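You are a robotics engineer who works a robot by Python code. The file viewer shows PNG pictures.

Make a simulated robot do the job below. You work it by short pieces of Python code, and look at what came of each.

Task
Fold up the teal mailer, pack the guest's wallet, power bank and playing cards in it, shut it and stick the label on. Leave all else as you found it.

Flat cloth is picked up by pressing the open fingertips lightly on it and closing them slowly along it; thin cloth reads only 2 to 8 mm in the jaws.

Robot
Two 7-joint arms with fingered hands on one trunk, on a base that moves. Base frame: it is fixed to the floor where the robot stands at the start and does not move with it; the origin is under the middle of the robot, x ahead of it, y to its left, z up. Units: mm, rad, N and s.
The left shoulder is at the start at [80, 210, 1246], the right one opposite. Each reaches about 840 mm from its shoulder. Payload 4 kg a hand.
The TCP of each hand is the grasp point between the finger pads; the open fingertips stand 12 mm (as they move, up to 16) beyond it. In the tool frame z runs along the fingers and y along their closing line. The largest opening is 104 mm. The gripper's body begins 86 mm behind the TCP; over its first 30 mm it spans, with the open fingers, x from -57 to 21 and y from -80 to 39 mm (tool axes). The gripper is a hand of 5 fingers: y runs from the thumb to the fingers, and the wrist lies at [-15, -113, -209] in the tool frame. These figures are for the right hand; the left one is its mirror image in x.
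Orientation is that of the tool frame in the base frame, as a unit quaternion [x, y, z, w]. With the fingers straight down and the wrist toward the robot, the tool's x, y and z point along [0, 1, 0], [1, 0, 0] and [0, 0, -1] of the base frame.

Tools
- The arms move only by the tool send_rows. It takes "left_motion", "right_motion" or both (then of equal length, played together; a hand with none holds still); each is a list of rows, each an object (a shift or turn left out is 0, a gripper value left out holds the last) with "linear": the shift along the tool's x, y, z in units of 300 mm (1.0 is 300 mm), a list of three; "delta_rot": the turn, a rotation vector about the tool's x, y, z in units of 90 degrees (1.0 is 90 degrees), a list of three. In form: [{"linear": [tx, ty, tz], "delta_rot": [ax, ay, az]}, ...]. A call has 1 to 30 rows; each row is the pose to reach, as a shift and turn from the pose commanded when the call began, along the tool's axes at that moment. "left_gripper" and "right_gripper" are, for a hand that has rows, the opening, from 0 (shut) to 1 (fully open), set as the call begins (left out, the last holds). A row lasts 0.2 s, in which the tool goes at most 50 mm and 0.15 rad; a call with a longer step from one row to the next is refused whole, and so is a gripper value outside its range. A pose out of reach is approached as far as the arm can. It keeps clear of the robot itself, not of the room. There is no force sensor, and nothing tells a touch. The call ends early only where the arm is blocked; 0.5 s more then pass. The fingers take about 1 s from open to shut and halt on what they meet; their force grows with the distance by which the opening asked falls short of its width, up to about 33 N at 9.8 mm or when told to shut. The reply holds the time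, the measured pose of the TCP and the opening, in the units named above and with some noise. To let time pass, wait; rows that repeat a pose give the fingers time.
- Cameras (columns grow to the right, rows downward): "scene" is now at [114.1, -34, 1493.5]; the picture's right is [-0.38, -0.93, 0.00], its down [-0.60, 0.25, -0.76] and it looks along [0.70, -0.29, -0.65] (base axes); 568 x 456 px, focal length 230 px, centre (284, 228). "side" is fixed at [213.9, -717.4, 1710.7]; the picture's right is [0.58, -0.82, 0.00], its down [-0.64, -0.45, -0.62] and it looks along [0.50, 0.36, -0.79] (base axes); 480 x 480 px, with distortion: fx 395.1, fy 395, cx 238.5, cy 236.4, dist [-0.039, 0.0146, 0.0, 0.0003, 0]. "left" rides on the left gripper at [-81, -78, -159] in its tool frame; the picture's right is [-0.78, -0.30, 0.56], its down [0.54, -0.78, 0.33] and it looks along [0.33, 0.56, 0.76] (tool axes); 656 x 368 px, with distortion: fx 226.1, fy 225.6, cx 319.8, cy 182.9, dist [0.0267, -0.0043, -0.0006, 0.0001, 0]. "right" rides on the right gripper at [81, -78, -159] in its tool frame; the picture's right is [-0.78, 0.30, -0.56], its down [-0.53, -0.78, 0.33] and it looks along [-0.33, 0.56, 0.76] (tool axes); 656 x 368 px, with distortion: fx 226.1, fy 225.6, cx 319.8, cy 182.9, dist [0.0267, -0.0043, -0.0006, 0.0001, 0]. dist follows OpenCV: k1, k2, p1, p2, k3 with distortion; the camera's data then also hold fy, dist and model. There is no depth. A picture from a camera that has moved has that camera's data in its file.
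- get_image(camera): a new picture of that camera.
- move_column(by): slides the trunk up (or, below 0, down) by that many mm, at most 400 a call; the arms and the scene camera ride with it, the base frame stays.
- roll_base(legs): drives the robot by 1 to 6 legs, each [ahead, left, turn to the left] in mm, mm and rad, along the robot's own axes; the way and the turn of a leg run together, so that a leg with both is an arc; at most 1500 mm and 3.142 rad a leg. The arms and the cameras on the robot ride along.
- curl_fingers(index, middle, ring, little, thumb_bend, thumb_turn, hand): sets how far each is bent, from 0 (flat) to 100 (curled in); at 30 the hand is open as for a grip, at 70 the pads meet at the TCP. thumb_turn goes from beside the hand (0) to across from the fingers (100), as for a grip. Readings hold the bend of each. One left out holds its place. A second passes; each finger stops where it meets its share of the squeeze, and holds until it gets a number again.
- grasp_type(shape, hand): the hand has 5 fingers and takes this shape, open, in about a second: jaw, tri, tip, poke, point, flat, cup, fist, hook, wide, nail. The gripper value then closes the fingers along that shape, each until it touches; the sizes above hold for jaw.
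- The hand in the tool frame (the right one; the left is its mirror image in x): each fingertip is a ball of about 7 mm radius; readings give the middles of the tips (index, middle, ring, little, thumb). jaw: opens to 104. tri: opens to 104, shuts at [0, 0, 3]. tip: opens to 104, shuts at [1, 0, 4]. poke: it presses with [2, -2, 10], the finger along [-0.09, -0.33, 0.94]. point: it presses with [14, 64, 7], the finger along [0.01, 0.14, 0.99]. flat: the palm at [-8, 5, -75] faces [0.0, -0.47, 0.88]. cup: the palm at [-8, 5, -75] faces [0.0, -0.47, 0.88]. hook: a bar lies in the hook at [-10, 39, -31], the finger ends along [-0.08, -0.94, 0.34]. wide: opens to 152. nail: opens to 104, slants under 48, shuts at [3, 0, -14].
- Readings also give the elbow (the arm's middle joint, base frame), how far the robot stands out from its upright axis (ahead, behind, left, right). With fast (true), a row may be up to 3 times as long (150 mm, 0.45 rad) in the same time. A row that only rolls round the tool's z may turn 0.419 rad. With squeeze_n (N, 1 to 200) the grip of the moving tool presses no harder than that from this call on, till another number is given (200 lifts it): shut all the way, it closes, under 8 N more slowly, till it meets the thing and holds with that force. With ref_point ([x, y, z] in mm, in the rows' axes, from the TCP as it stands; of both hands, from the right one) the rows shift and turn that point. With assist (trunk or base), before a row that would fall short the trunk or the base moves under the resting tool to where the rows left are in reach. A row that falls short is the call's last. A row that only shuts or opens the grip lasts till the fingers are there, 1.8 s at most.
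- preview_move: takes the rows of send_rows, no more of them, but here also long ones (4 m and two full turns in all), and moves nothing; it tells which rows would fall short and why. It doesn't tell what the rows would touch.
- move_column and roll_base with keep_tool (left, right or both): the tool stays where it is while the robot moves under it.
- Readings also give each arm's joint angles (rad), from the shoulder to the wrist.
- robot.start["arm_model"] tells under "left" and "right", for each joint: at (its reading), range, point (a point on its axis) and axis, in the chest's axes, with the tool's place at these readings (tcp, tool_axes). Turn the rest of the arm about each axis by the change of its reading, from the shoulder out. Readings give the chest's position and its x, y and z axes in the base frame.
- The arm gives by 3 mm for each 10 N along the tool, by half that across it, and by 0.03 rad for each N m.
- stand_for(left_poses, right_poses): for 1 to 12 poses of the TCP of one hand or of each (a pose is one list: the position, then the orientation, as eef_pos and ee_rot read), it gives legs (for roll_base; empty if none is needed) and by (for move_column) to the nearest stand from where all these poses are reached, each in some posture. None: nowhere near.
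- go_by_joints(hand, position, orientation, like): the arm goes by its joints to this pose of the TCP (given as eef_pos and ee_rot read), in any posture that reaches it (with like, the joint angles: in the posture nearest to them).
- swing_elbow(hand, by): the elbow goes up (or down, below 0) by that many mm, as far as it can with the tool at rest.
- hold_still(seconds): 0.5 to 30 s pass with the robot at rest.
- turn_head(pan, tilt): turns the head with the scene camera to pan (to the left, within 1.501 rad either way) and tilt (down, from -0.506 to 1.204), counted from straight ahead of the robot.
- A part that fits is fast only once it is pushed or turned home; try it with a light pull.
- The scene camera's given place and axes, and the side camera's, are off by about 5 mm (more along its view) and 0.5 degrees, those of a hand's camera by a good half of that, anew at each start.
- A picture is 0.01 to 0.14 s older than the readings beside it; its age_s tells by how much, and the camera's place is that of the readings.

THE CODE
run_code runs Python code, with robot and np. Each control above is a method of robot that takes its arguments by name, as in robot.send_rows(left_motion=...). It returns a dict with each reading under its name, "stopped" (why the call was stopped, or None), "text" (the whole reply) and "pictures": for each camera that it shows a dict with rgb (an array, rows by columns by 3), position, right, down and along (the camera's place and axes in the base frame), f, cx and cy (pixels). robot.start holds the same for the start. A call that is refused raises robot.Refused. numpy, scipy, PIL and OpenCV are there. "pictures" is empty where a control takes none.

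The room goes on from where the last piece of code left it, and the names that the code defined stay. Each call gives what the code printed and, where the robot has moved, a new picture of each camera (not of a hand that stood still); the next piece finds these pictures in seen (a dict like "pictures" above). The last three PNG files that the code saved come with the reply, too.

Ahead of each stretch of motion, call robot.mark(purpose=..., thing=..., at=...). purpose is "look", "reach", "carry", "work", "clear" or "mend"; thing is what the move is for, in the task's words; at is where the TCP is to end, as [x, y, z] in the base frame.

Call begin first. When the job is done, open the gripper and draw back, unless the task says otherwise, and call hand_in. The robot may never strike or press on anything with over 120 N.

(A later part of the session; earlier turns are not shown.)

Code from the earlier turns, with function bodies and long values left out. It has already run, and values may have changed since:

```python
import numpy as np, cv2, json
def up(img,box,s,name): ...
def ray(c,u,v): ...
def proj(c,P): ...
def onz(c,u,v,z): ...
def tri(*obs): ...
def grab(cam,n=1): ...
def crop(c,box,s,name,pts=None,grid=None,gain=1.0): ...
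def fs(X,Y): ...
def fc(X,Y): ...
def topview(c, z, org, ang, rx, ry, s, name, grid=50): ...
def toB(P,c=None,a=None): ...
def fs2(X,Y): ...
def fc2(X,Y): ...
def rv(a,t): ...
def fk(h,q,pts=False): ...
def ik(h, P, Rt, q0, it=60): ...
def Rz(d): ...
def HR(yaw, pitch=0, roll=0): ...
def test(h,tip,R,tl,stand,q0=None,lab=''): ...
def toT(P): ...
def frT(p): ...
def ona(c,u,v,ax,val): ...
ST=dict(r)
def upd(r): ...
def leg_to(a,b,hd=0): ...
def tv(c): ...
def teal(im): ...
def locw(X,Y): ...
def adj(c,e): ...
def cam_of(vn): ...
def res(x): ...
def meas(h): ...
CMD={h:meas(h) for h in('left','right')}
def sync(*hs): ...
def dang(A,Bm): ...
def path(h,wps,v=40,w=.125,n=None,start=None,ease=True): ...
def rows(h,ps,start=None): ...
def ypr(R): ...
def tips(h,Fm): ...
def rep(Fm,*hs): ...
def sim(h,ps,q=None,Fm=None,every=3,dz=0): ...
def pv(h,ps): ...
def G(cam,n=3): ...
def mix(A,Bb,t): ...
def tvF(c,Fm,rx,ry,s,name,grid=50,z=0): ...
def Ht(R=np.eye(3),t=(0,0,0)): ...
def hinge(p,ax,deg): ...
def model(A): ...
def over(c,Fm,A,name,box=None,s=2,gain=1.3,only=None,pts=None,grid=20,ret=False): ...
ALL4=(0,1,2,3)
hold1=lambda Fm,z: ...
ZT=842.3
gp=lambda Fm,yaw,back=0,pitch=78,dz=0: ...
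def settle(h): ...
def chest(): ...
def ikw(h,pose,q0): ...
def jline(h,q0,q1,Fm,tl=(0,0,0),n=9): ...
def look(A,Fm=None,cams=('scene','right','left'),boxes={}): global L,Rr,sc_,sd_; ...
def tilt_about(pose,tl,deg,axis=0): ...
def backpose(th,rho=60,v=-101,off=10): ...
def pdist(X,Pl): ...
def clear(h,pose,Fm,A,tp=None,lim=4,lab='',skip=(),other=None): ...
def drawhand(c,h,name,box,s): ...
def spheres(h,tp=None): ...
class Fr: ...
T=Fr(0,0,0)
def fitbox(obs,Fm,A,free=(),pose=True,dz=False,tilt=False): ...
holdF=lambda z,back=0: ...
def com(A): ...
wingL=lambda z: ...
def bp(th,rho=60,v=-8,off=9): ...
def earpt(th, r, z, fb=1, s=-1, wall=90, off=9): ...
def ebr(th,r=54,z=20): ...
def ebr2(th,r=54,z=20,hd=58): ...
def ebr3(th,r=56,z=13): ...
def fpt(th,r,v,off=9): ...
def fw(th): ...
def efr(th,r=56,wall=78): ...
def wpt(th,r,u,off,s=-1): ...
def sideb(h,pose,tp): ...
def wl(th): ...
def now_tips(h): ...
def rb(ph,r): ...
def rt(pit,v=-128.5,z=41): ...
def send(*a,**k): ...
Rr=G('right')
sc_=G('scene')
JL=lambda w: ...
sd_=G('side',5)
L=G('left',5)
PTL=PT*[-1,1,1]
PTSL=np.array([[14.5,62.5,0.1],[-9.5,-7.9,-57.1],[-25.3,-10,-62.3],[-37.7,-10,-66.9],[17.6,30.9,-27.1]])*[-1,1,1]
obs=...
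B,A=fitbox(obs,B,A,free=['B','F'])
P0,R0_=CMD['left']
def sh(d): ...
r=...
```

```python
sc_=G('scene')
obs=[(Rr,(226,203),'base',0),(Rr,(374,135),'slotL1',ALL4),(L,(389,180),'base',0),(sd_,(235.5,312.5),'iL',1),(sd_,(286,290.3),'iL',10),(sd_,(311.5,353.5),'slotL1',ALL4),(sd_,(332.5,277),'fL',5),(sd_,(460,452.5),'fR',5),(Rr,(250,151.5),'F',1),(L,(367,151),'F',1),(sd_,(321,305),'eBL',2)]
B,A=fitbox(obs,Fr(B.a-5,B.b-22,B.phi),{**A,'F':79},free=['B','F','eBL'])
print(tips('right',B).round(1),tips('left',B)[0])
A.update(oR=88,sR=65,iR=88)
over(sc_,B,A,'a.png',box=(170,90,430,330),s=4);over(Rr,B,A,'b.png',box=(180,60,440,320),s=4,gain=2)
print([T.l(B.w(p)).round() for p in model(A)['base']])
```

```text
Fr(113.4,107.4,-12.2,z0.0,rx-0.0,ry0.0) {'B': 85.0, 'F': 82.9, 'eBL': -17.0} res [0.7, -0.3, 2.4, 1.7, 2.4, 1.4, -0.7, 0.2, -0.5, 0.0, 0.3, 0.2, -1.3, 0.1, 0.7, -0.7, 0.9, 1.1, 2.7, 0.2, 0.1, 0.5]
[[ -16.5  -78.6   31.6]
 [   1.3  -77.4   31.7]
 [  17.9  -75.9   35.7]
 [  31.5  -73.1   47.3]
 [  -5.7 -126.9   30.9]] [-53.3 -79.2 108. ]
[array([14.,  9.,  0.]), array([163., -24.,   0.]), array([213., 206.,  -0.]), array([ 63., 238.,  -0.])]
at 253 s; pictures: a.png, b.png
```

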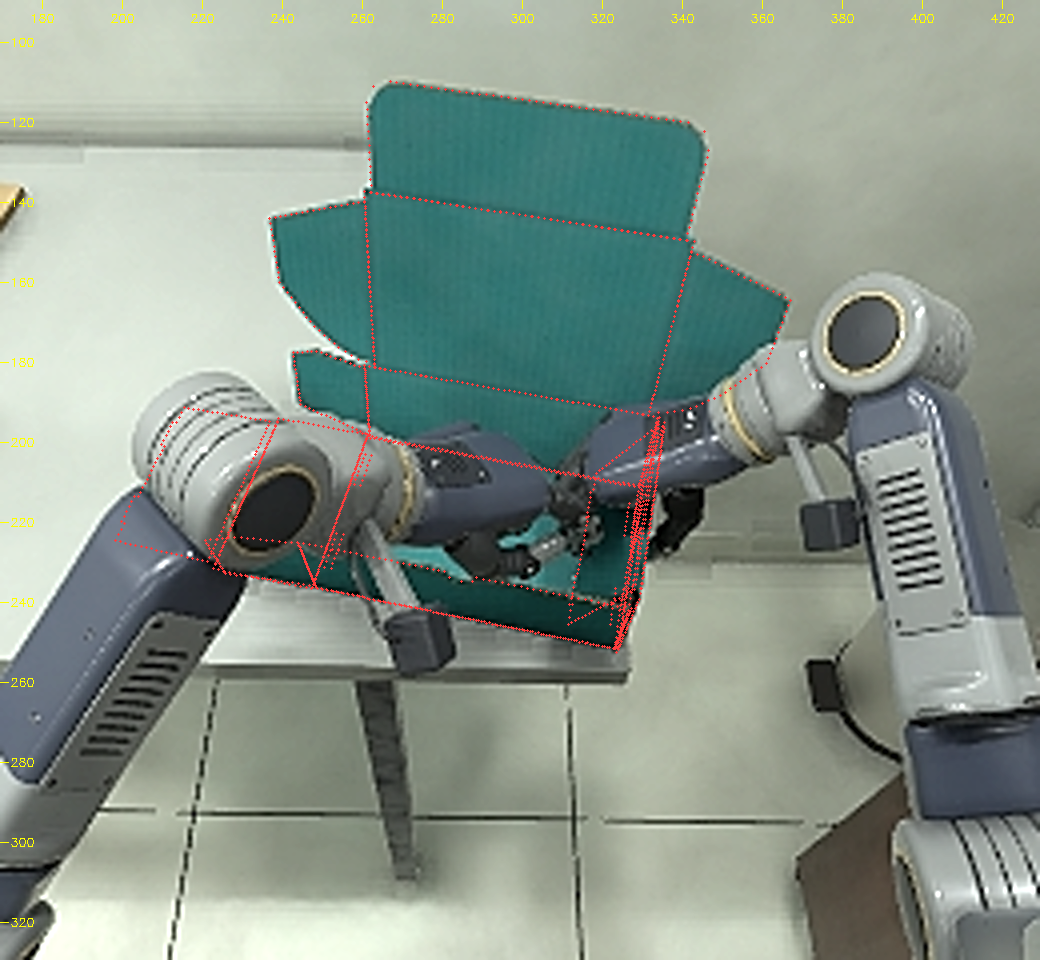

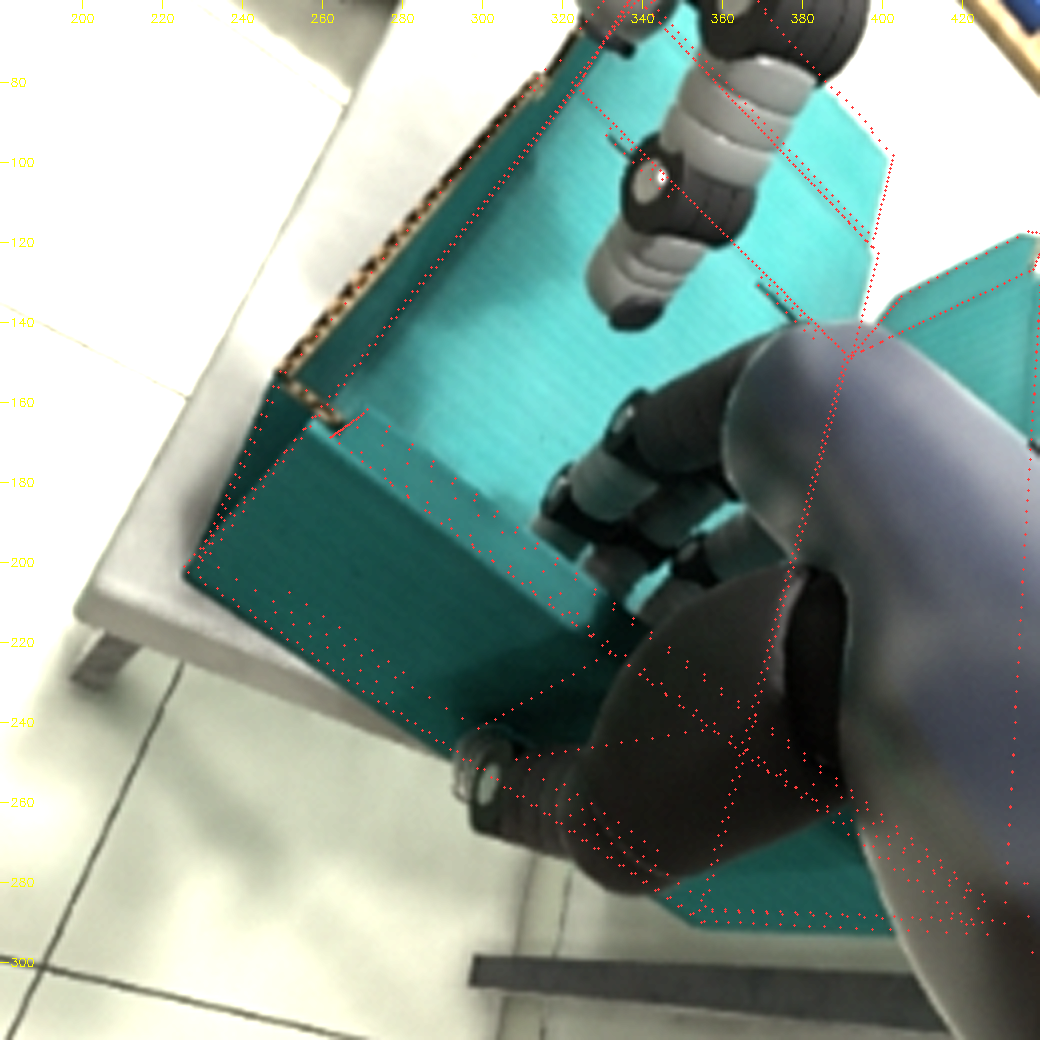

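```python
sync('right')
Bn=Fr(117,136,-8)
pr=Bn.pose((-8,-103,36),92,4,0)
f1=Bn.pose((-20,0,175),-40,8,0,tl=PTL);f2=Bn.pose((70,160,236),-40,5,0,tl=PTL);f3=Bn.pose((128,158,222),-40,5,0,tl=PTL)
lp=path('left',[f1,f2,f3],v=42)
rp=path('right',[pr],n=7)
sim('left',lp,every=3)
for i,p in enumerate(lp): clear('left',p,Bn,A,tp=PTSL,lim=12,lab=str(i),other=(rp[min(i,6)],JL(33)*[-1,1,1]))
```

```text
0 err 0 0.00 [0.37, 0.45, -0.89, 1.97, 0.6, -1.45, -0.18] el [-205.  400.  106.] wr [-42. 241. 302.]
3 err 0 0.00 [0.48, 0.65, -0.71, 1.96, 0.79, -1.62, -0.17] el [-168.  433.  133.] wr [-13. 316. 363.]
6 err 0 0.00 [0.59, 0.91, -0.55, 1.69, 1.03, -1.72, -0.37] el [-130.  477.  182.] wr [ 49. 412. 415.]
9 err 0 0.00 [0.51, 1.11, -0.52, 1.24, 1.05, -1.61, -0.57] el [-90. 480. 232.] wr [140. 444. 422.]
10 err 0 0.00 [0.47, 1.13, -0.53, 1.16, 1.04, -1.56, -0.6] el [-82. 473. 238.] wr [158. 438. 416.]
0 {'idxD:other palm': 19}
1 {}
2 {}
3 {}
4 {}
5 {}
6 {}
7 {}
8 {}
9 {}
10 {}
at 253 s; pictures: none, as the robot has not moved
```

```python
robot.mark(purpose='mend',thing='teal mailer',at=f3[0].tolist())
send(left=lp,right=[CMD['right']]*2+rp)
B=Bn
rep(B)
look(A,B,cams=('scene','left','right'),boxes={'right':((170,60,470,330),4)})
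```

```text
left tcp [ 90.7 208.9 216.4] ypr [-40.2   4.8  -0.3] dev [ 1.1  0.1 -0.7] 0.007 w 96.0 [29.0, 100.0, 100.0, 100.0, 99.0, 88.0] 
   tips [[129.2, 158.1, 222.2], [88.1, 224.3, 273.1], [96.9, 238.3, 277.8], [102.1, 247.4, 281.5], [102.1, 177.4, 245.4]] 
   q [0.466, 1.131, -0.51, 1.159, 1.033, -1.574, -0.604] elbow [-82.9 471.8 235.1]
right tcp [  -8.5 -102.2   36.4] ypr [92.1  3.6 -0.1] dev [-0.5  0.8  0.4] 0.007 w 33.8 [57.0, 57.0, 57.0, 57.0, 57.0, 100.0] 
   tips [[-15.8, -77.9, 33.8], [2.1, -77.8, 33.8], [18.7, -77.5, 37.9], [32.5, -76.0, 49.5], [-7.3, -126.2, 31.6]] 
   q [0.429, 0.572, -0.567, 1.433, 0.993, -1.651, -1.136] elbow [-177.1 -150.6  119. ]
at 256 s; pictures: scene, right, left, side, a.png, b.png, c.png
```

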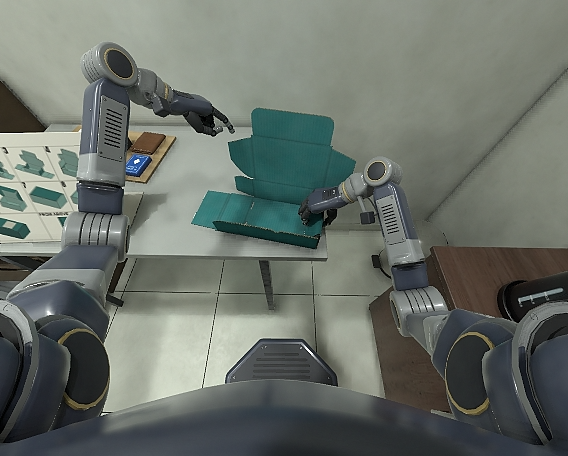

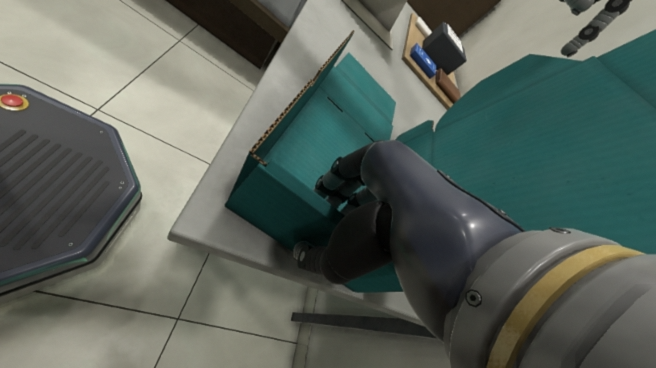

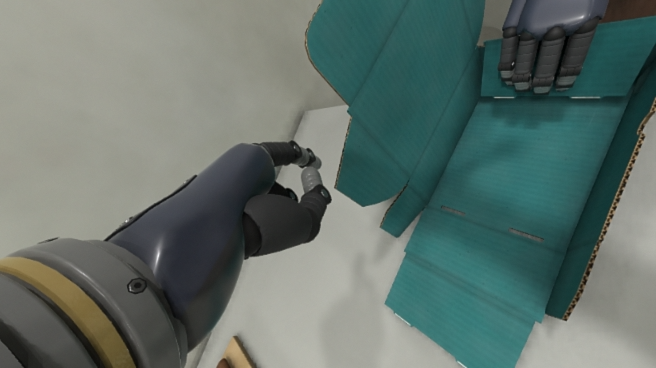

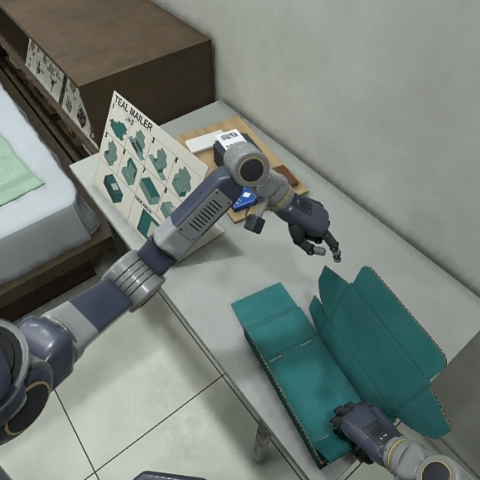

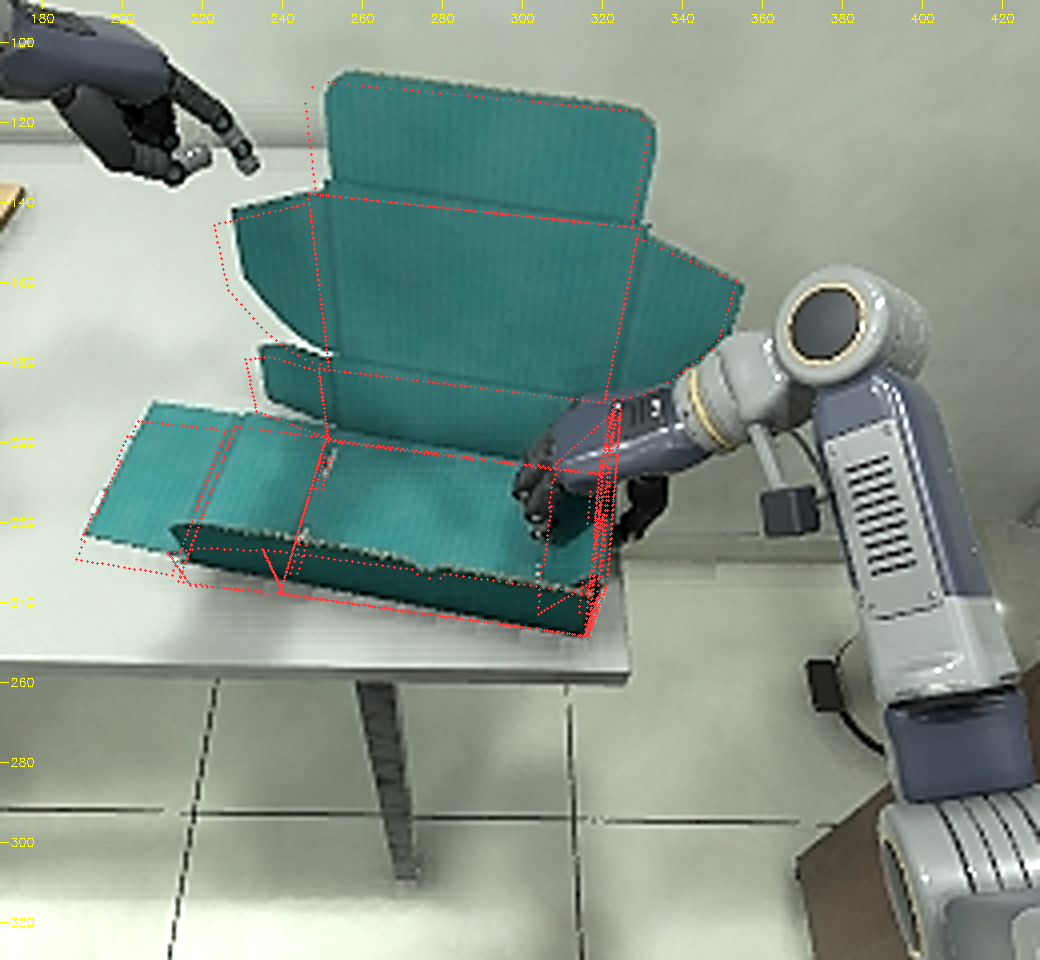

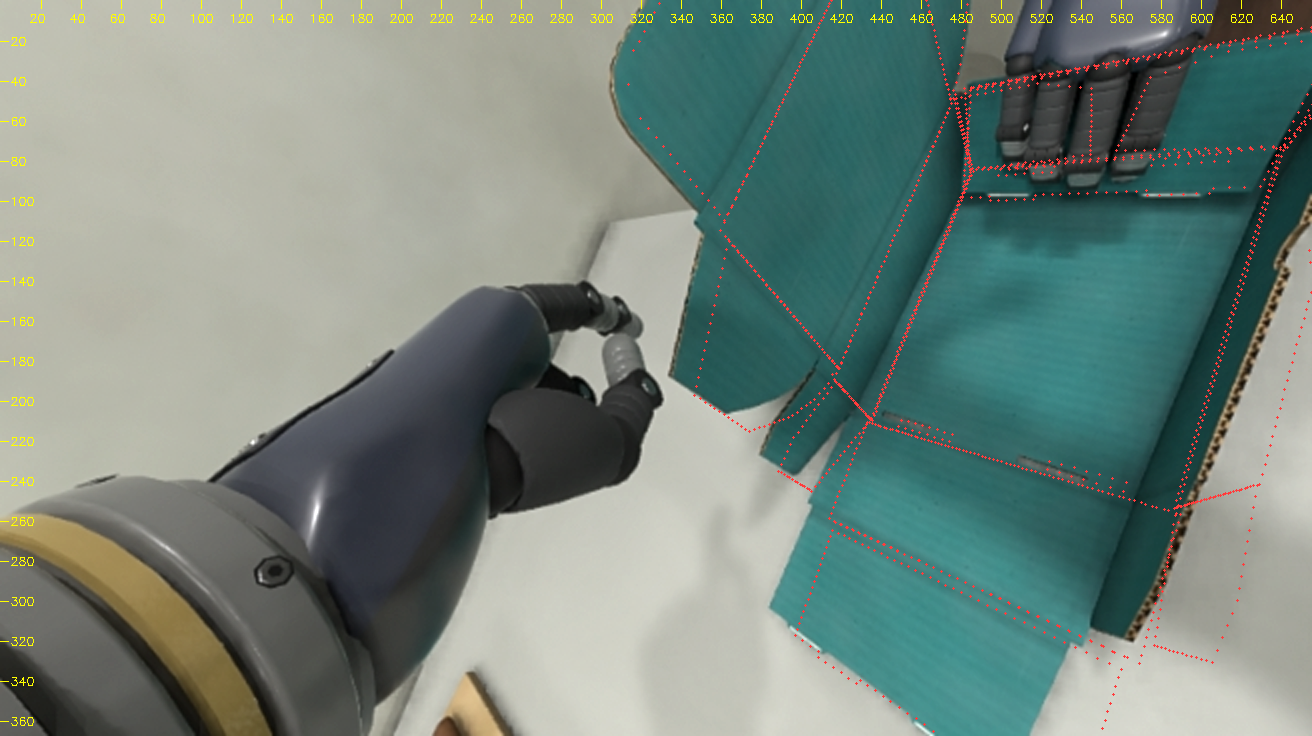

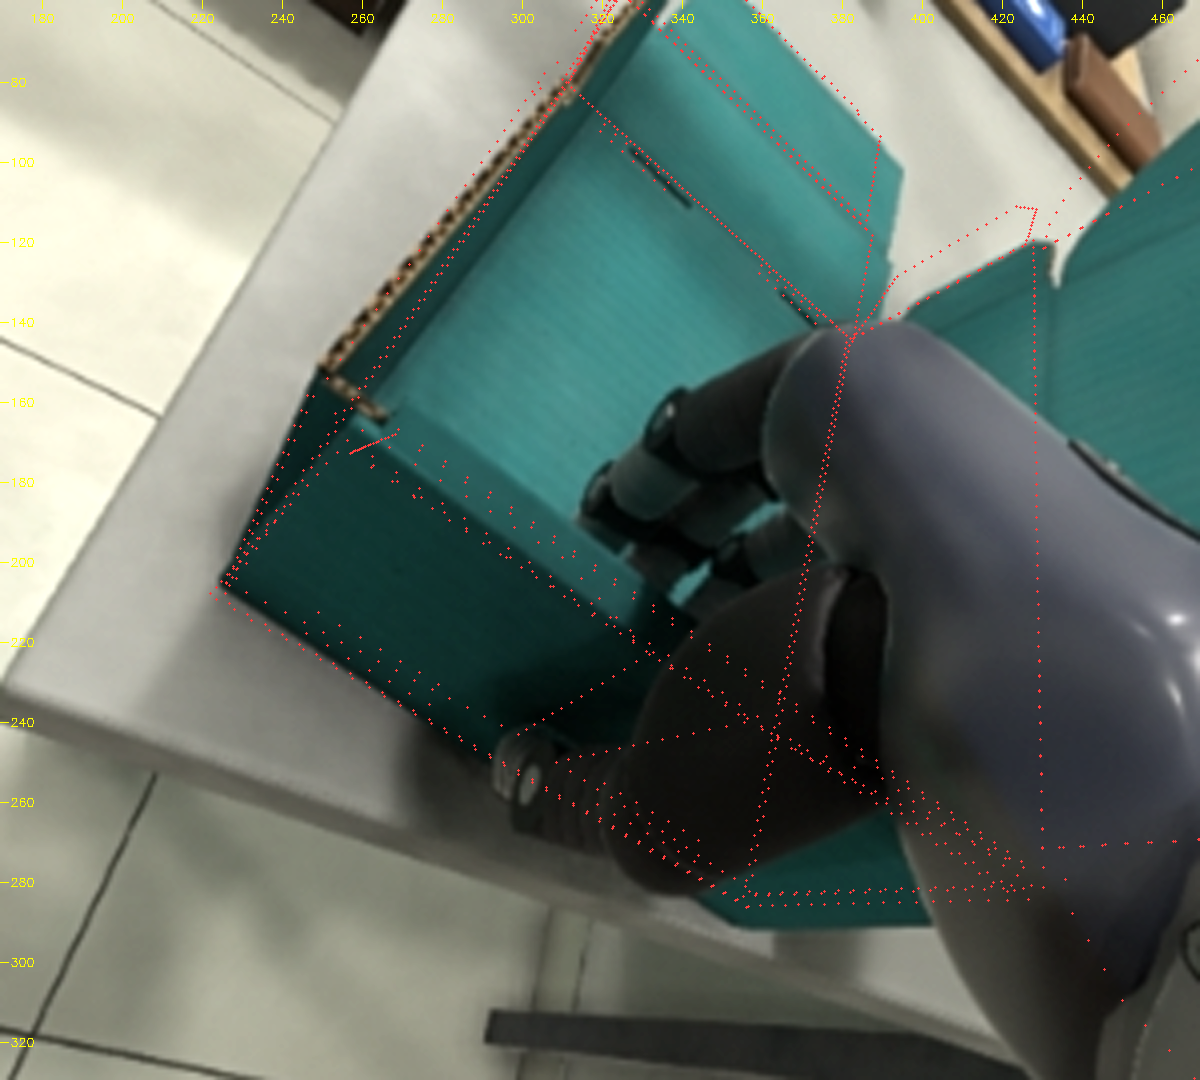

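```python
obs=[(L,(452.5,211),'slotL1',ALL4),(L,(526,234),'slotL-1',ALL4),(L,(385,303),'iL',10),(L,(334.5,187),'fL',5),(L,(380,226),'eBL',2),(L,(566,320),'eFL',2),(Rr,(225,205),'base',0),(Rr,(356,291),'base',1),(Rr,(334.5,103.5),'slotL-1',ALL4),(Rr,(250,150),'F',1),(sc_,(190.5,223.5),'iL',1),(sc_,(207.7,190.3),'iL',10),(sc_,(227.5,141.7),'fL',5),(sc_,(355,161),'fR',5)]
B,A=fitbox(obs,B,A,free=['B','F','eBL','eFL'])
print(tips('right',B).round(1),tips('left',B)[0])
uf=76.5+205/np.tan(np.radians(A['B']))
g1=B.pose((uf+24,153,208),-38,5,0,tl=PTL);g2=B.pose((uf+18,152,193),-38,5,0,tl=PTL);g3=B.pose((76,152,193),-38,5,0,tl=PTL)
clear('left',g2,B,A,tp=PTSL,lim=12);clear('left',g3,B,{**A,'B':93},tp=PTSL,lim=12)
```

```text
Fr(123.2,135.0,-11.4,z0.0,rx-0.0,ry0.0) {'B': 84.3, 'F': 81.8, 'eBL': -16.9, 'eFL': -0.8} res [0.1, -0.9, 0.5, 0.7, -1.1, 1.1, 0.3, -0.3, -0.3, 0.3, 0.1, -0.2, 0.9, -0.5, -1.2, -0.5, 0.6, 0.5, -0.6, 1.0, -0.2, -0.4, -0.1, -0.4, -0.2, -0.1, 0.9, -0.3]
[[ -17.4  -79.    33.8]
 [   0.4  -77.8   33.8]
 [  17.   -76.5   37.8]
 [  30.7  -74.1   49.5]
 [  -6.  -126.7   31.5]] [113.2 165.3 222.3]
 {'idxD:fL': 8, 'thD:fL': 11}
 {'idxD:fL': 1}
at 256 s; pictures: none, as the robot has not moved
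```

```python
g3=B.pose((77,152,193),-38,5,0,tl=PTL)
robot.mark(purpose='work',thing='teal mailer',at=g3[0].tolist())
send(left=path('left',[g1,g2],v=14,ease=False)+path('left',[g3],v=9,start=g2))
rep(B,'left')
look({**A,'B':90},B,cams=('scene','left','right'),boxes={'left':((280,0,656,330),3),'right':((170,60,470,330),4)})
```

```text
left tcp [ 36.7 201.5 187.8] ypr [-38.2   4.8  -0.3] dev [-0.1  0.1 -0.2] 0.007 w 96.0 [29.0, 100.0, 100.0, 100.0, 99.0, 88.0] 
   tips [[77.0, 152.2, 193.8], [33.5, 217.0, 244.5], [41.8, 231.3, 249.2], [46.7, 240.5, 252.9], [49.2, 170.5, 216.9]] 
   q [0.532, 0.995, -0.548, 1.34, 1.031, -1.592, -0.585] elbow [-110.1  475.7  203.2]
at 258 s; pictures: scene, left, side, a.png, b.png, c.png
```

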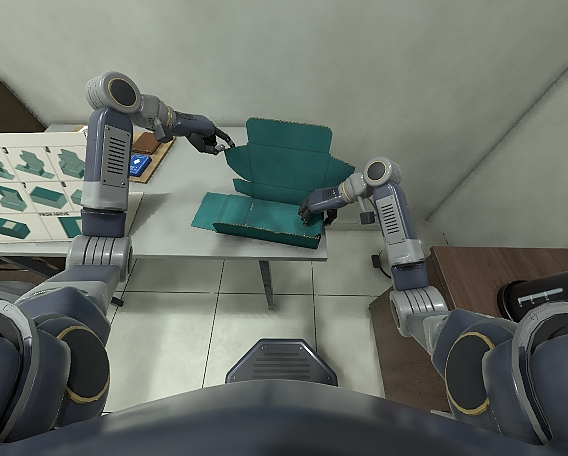

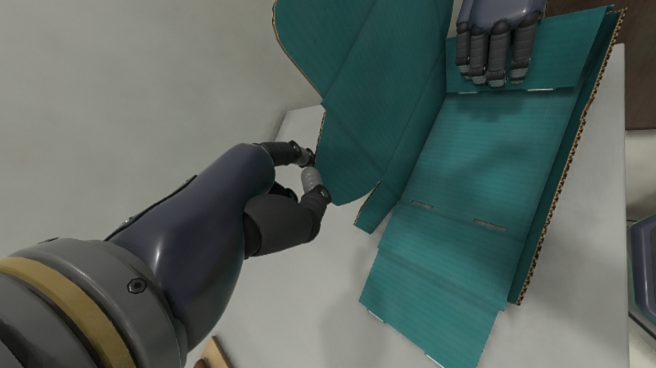

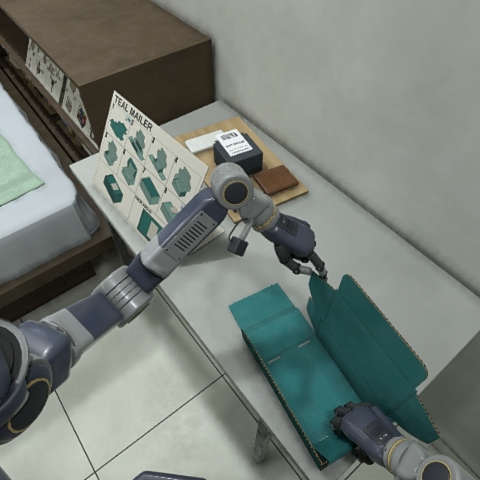

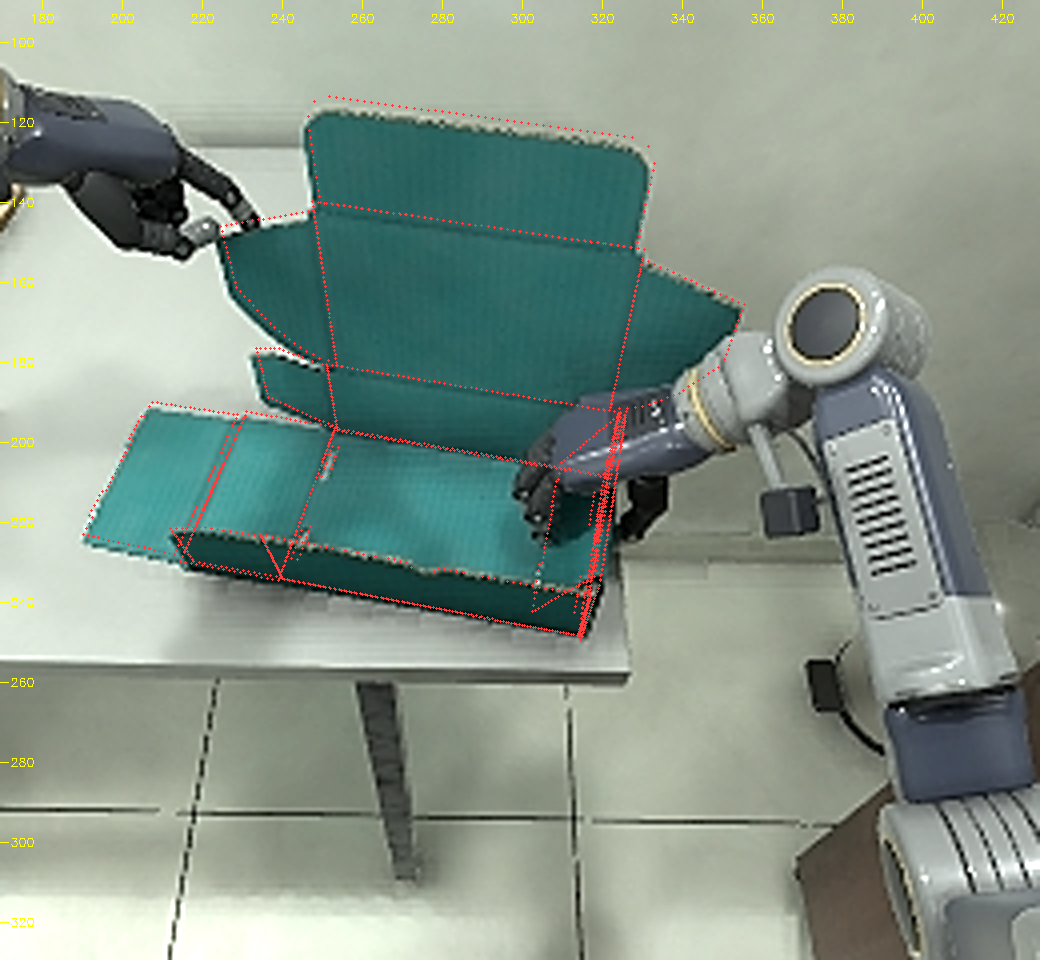

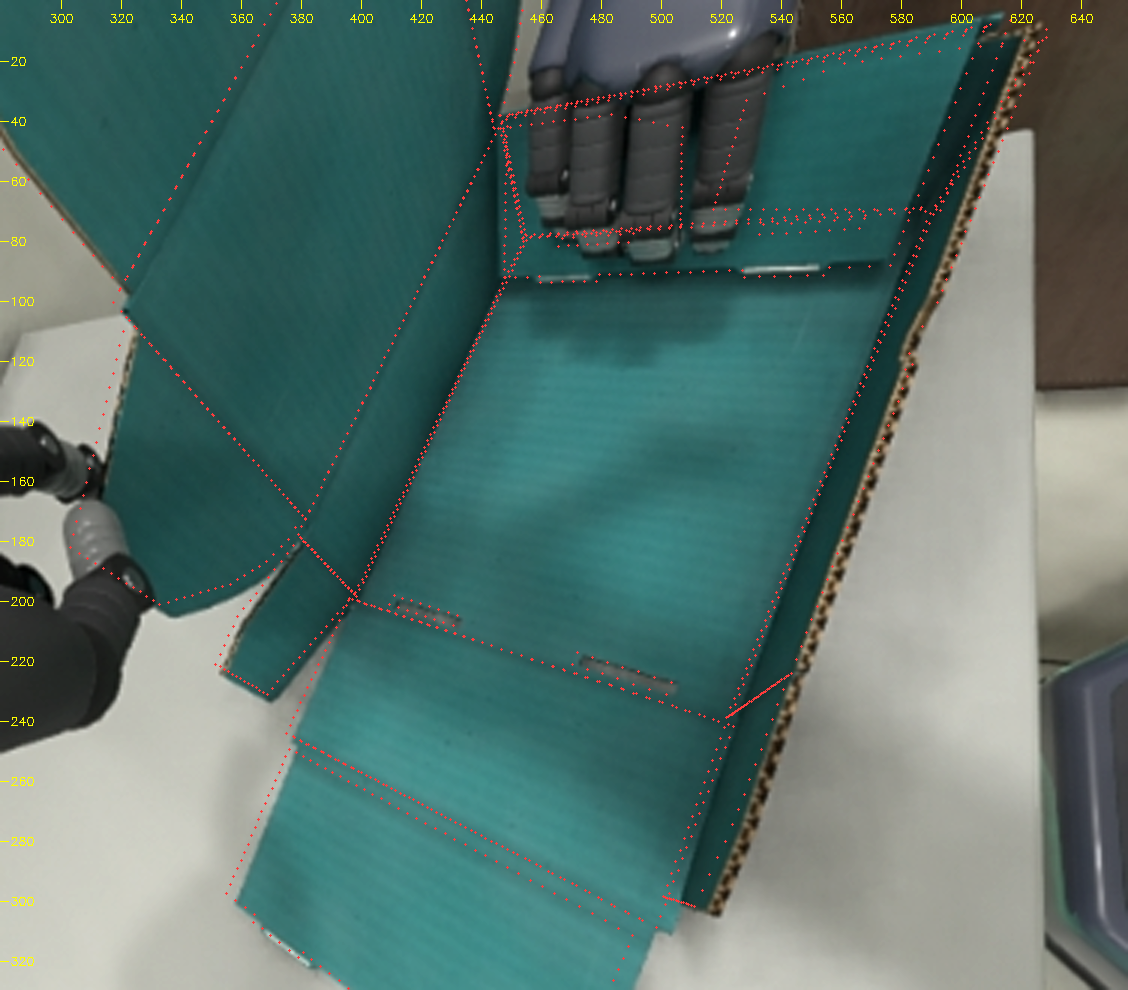

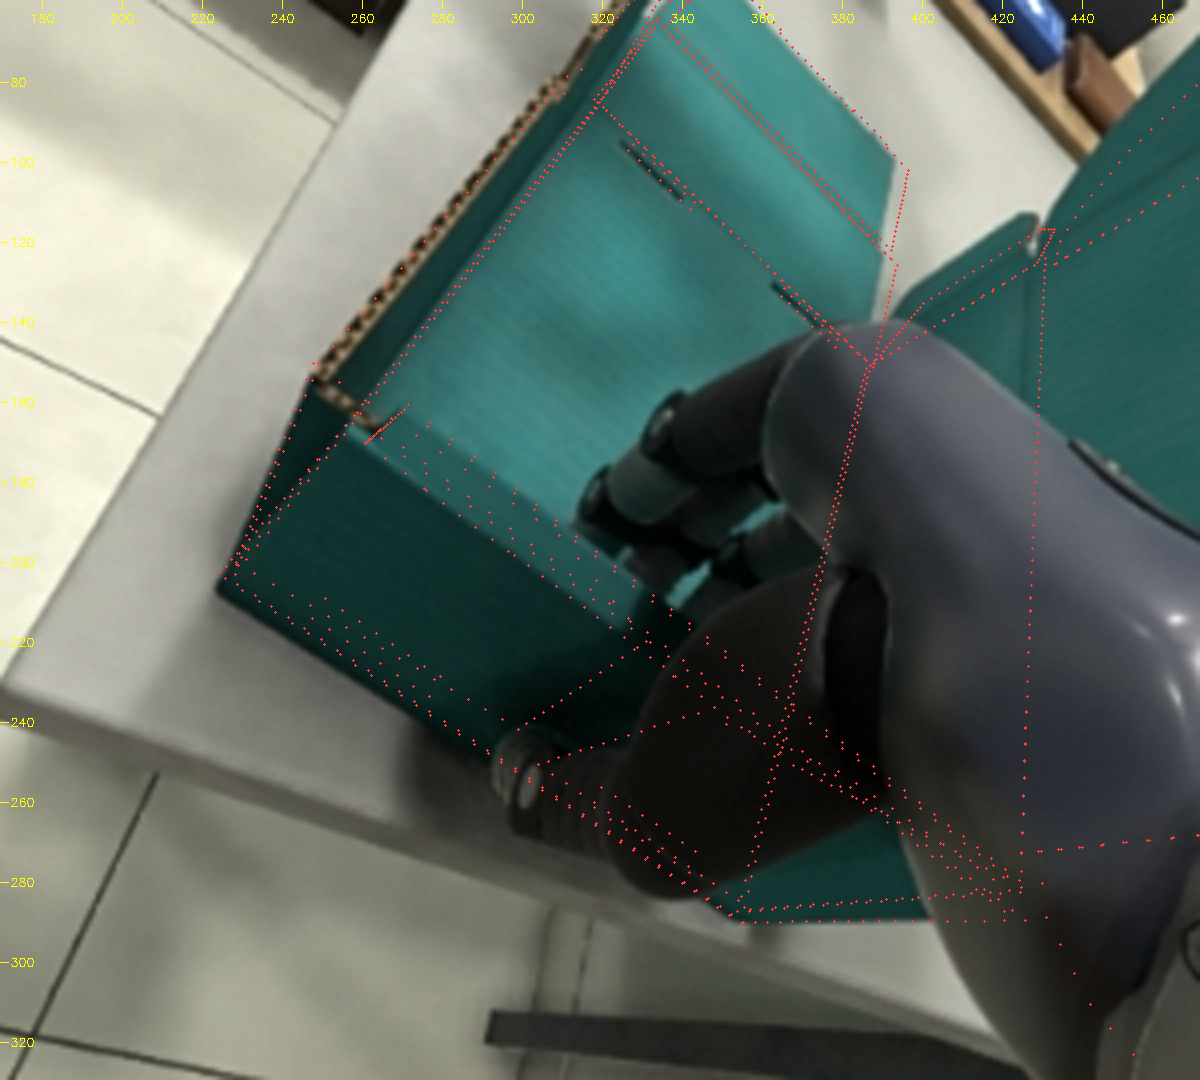

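```python
import inspect
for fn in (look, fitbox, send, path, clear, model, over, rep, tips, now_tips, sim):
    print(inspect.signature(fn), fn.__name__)
print(A)
rep(B,'left','right')
look(A,B)
```

```text
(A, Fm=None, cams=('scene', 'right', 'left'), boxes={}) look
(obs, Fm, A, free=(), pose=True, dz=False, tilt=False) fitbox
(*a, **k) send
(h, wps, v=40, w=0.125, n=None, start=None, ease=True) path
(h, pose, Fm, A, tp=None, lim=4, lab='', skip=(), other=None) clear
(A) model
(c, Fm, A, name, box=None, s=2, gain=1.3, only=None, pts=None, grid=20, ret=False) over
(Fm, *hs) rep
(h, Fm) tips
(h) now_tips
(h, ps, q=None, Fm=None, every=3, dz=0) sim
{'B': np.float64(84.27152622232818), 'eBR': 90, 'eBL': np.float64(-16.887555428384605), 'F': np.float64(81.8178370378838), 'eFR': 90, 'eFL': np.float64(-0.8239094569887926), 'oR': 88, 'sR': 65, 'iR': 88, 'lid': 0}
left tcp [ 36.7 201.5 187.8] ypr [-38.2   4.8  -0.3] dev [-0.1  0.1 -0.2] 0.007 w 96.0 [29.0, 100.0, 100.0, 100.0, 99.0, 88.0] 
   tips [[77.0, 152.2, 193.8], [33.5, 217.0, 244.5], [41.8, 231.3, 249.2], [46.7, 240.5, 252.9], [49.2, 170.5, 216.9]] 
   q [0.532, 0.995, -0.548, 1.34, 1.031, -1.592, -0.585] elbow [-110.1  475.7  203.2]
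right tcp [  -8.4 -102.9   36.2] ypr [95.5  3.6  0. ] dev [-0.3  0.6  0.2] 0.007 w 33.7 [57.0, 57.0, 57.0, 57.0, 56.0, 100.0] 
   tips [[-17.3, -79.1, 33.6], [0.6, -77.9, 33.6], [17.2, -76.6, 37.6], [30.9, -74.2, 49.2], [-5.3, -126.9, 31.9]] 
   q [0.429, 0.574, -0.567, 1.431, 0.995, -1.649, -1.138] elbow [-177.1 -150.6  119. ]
at 258 s; pictures: a.png, b.png, c.png
```

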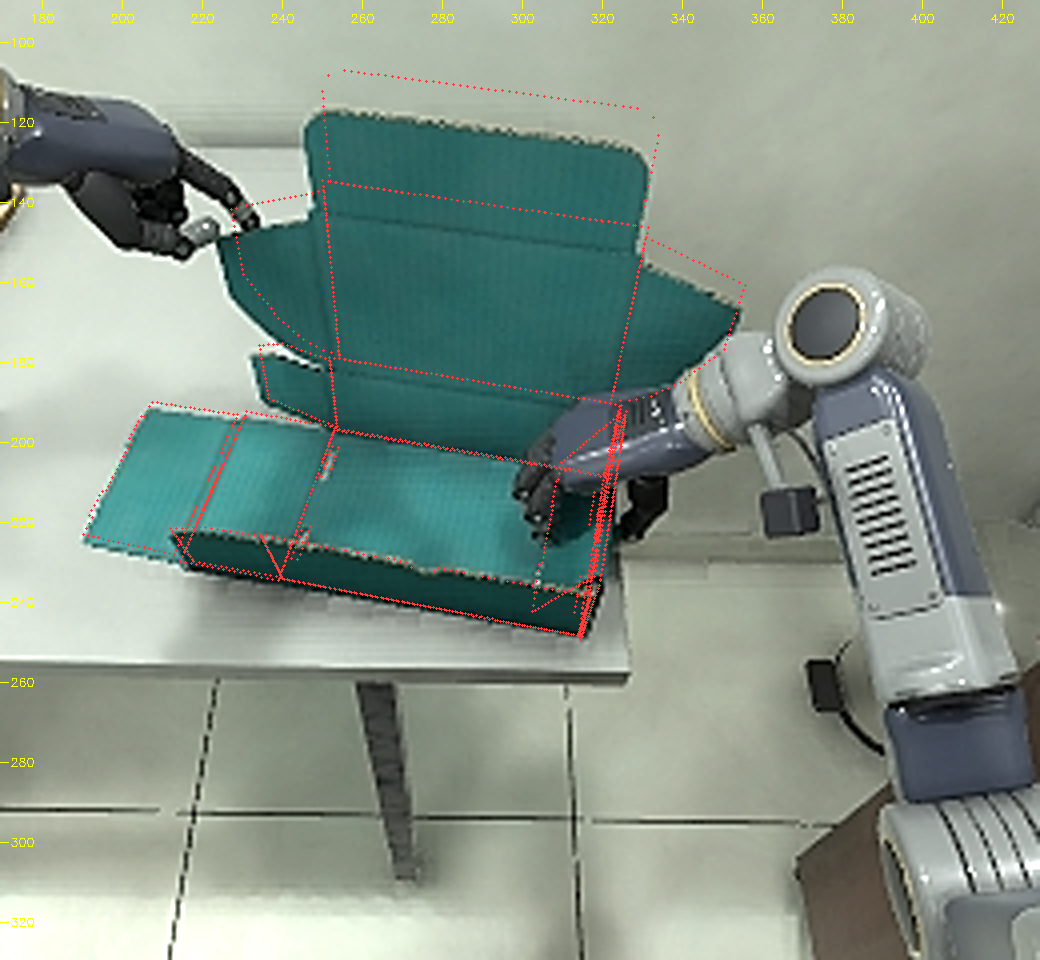

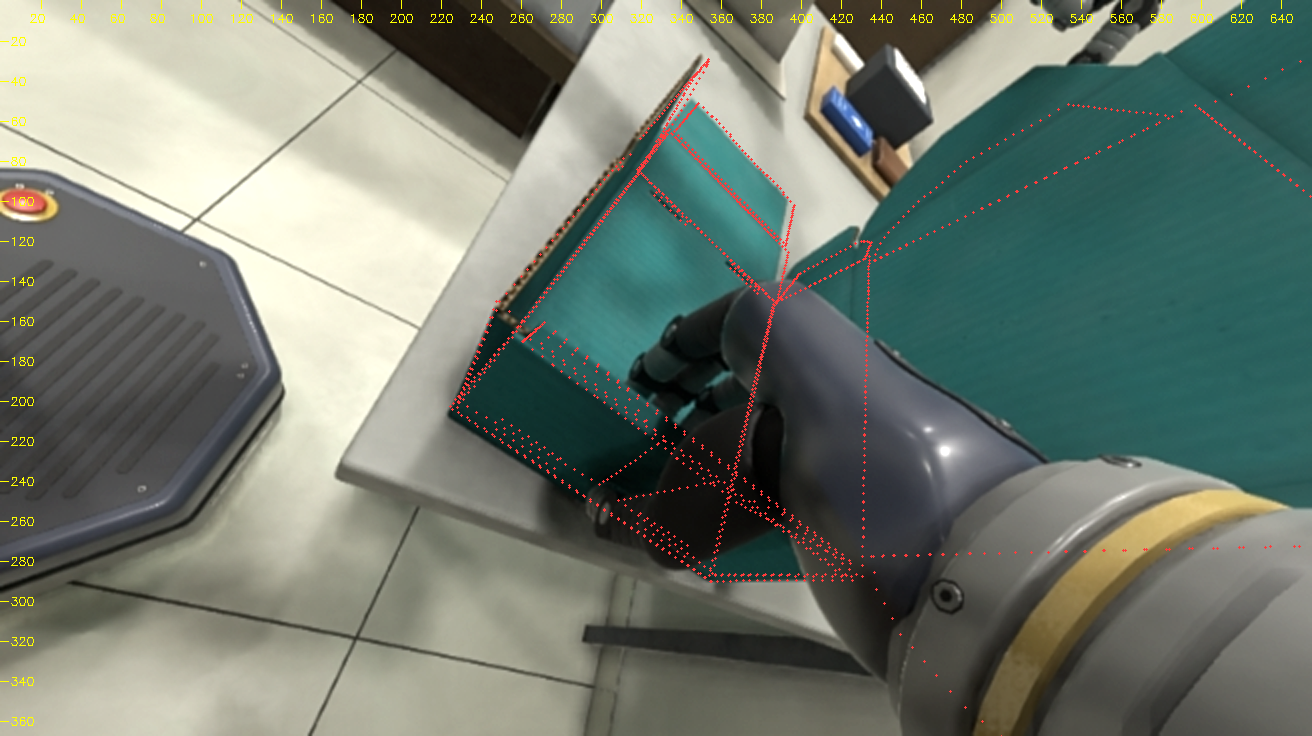

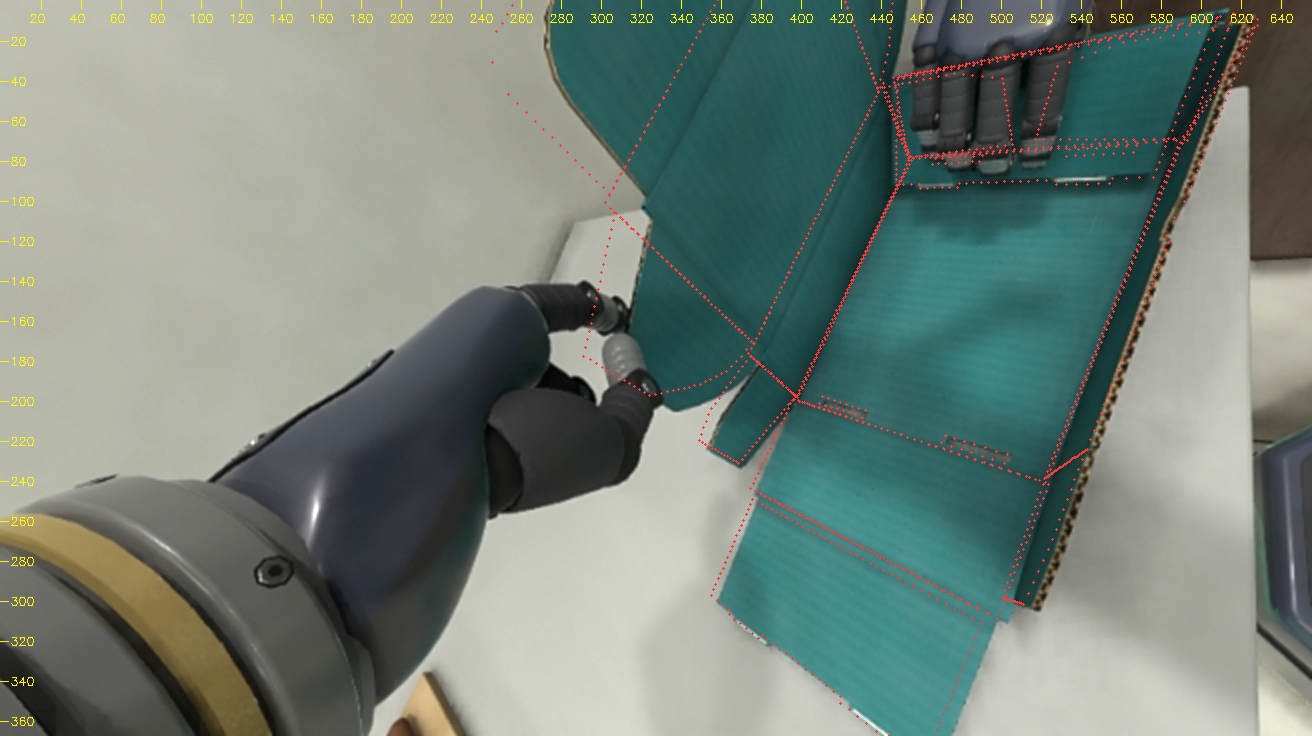

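```python
M=model(A)
for k,v in M.items():
    print(k, np.round(np.array(v),1).tolist() if len(v)<14 else len(v))
over(L,B,A,'a.png',box=(400,0,656,130),s=5)
over(Rr,B,A,'b.png',box=(200,10,420,300),s=3)
over(sd_,B,A,'c.png')
```

```text
base [[-76.5, -117.5, 0.0], [76.5, -117.5, 0.0], [76.5, 117.5, 0.0], [-76.5, 117.5, 0.0]]
F [[-75.5, -115.0, -0.9], [-86.6, -115.0, 76.3], [-86.6, -11.0, 76.3], [-85.5, -8.0, 68.9], [-85.1, 0.0, 66.0], [-85.5, 8.0, 68.9], [-86.6, 11.0, 76.3], [-86.6, 115.0, 76.3], [-75.5, 115.0, -0.9]]
B [[75.5, -115.0, -0.9], [83.5, -115.0, 78.7], [83.5, 115.0, 78.7], [75.5, 115.0, -0.9]]
lid [[83.5, -107.0, 78.7], [98.4, -107.0, 227.5], [98.4, 107.0, 227.5], [83.5, 107.0, 78.7]]
tuck [[98.4, -102.0, 227.5], [104.3, -102.0, 286.2], [105.3, -97.0, 296.1], [105.7, -87.0, 300.1], [105.7, 87.0, 300.1], [105.3, 97.0, 296.1], [104.3, 102.0, 286.2], [98.4, 102.0, 227.5]]
eFR [[-76.9, -114.0, 2.0], [-6.6, -114.0, 12.1], [-14.8, -114.0, 69.0], [-41.4, -114.0, 77.8], [-87.3, -114.0, 74.2]]
eBR [[76.8, -114.0, 2.5], [6.2, -114.0, 9.6], [12.0, -114.0, 67.3], [38.1, -114.0, 77.2], [84.2, -114.0, 75.6]]
fR [[83.8, -107.0, 82.2], [84.0, -120.0, 84.2], [84.8, -135.0, 92.1], [86.5, -153.0, 109.0], [90.0, -176.0, 143.9], [95.3, -176.0, 196.6], [97.7, -107.0, 220.5]]
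oR [[-78.0, -116.5, -1.0], [-78.0, -119.3, 78.5], [78.0, -119.3, 78.5], [78.0, -116.5, -1.0]]
sR [[-73.0, -119.8, 77.6], [-73.0, -114.0, 80.5], [73.0, -114.0, 80.5], [73.0, -119.8, 77.6]]
iR [[-73.0, -115.4, 80.9], [-71.0, -77.8, 13.1], [-54.0, -77.8, 13.1], [-53.0, -76.3, 10.5], [-28.0, -76.3, 10.5], [-27.0, -77.8, 13.1], [27.0, -77.8, 13.1], [28.0, -76.3, 10.5], [53.0, -76.3, 10.5], [54.0, -77.8, 13.1], [71.0, -77.8, 13.1], [73.0, -115.4, 80.9]]
slotR1 [[25.0, -108.5, 0.0], [57.0, -108.5, 0.0], [57.0, -114.0, 0.0], [25.0, -114.0, 0.0]]
slotR-1 [[-25.0, -108.5, 0.0], [-57.0, -108.5, 0.0], [-57.0, -114.0, 0.0], [-25.0, -114.0, 0.0]]
eFL [[-75.9, 115.0, 2.1], [-76.9, 186.0, 2.0], [-85.1, 186.0, 58.9], [-86.6, 161.0, 71.3], [-86.3, 115.0, 74.4]]
eBL [[75.9, 115.3, 2.6], [96.4, 183.2, 0.5], [102.2, 183.2, 58.2], [96.2, 159.3, 71.4], [83.2, 115.3, 75.7]]
fL [[83.8, 107.0, 82.2], [84.0, 120.0, 84.2], [84.8, 135.0, 92.1], [86.5, 153.0, 109.0], [90.0, 176.0, 143.9], [95.3, 176.0, 196.6], [97.7, 107.0, 220.5]]
oL [[-78.0, 117.5, 0.0], [-78.0, 197.0, 0.0], [78.0, 197.0, 0.0], [78.0, 117.5, 0.0]]
sL [[-73.0, 197.0, 0.0], [-73.0, 203.5, 0.0], [73.0, 203.5, 0.0], [73.0, 197.0, 0.0]]
iL [[-73.0, 203.5, 0.0], [-71.0, 281.0, 0.0], [-54.0, 281.0, 0.0], [-53.0, 284.0, 0.0], [-28.0, 284.0, 0.0], [-27.0, 281.0, 0.0], [27.0, 281.0, 0.0], [28.0, 284.0, 0.0], [53.0, 284.0, 0.0], [54.0, 281.0, 0.0], [71.0, 281.0, 0.0], [73.0, 203.5, 0.0]]
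slotL1 [[25.0, 108.5, 0.0], [57.0, 108.5, 0.0], [57.0, 114.0, 0.0], [25.0, 114.0, 0.0]]
slotL-1 [[-25.0, 108.5, 0.0], [-57.0, 108.5, 0.0], [-57.0, 114.0, 0.0], [-25.0, 114.0, 0.0]]
at 258 s; pictures: a.png, b.png, c.png
```

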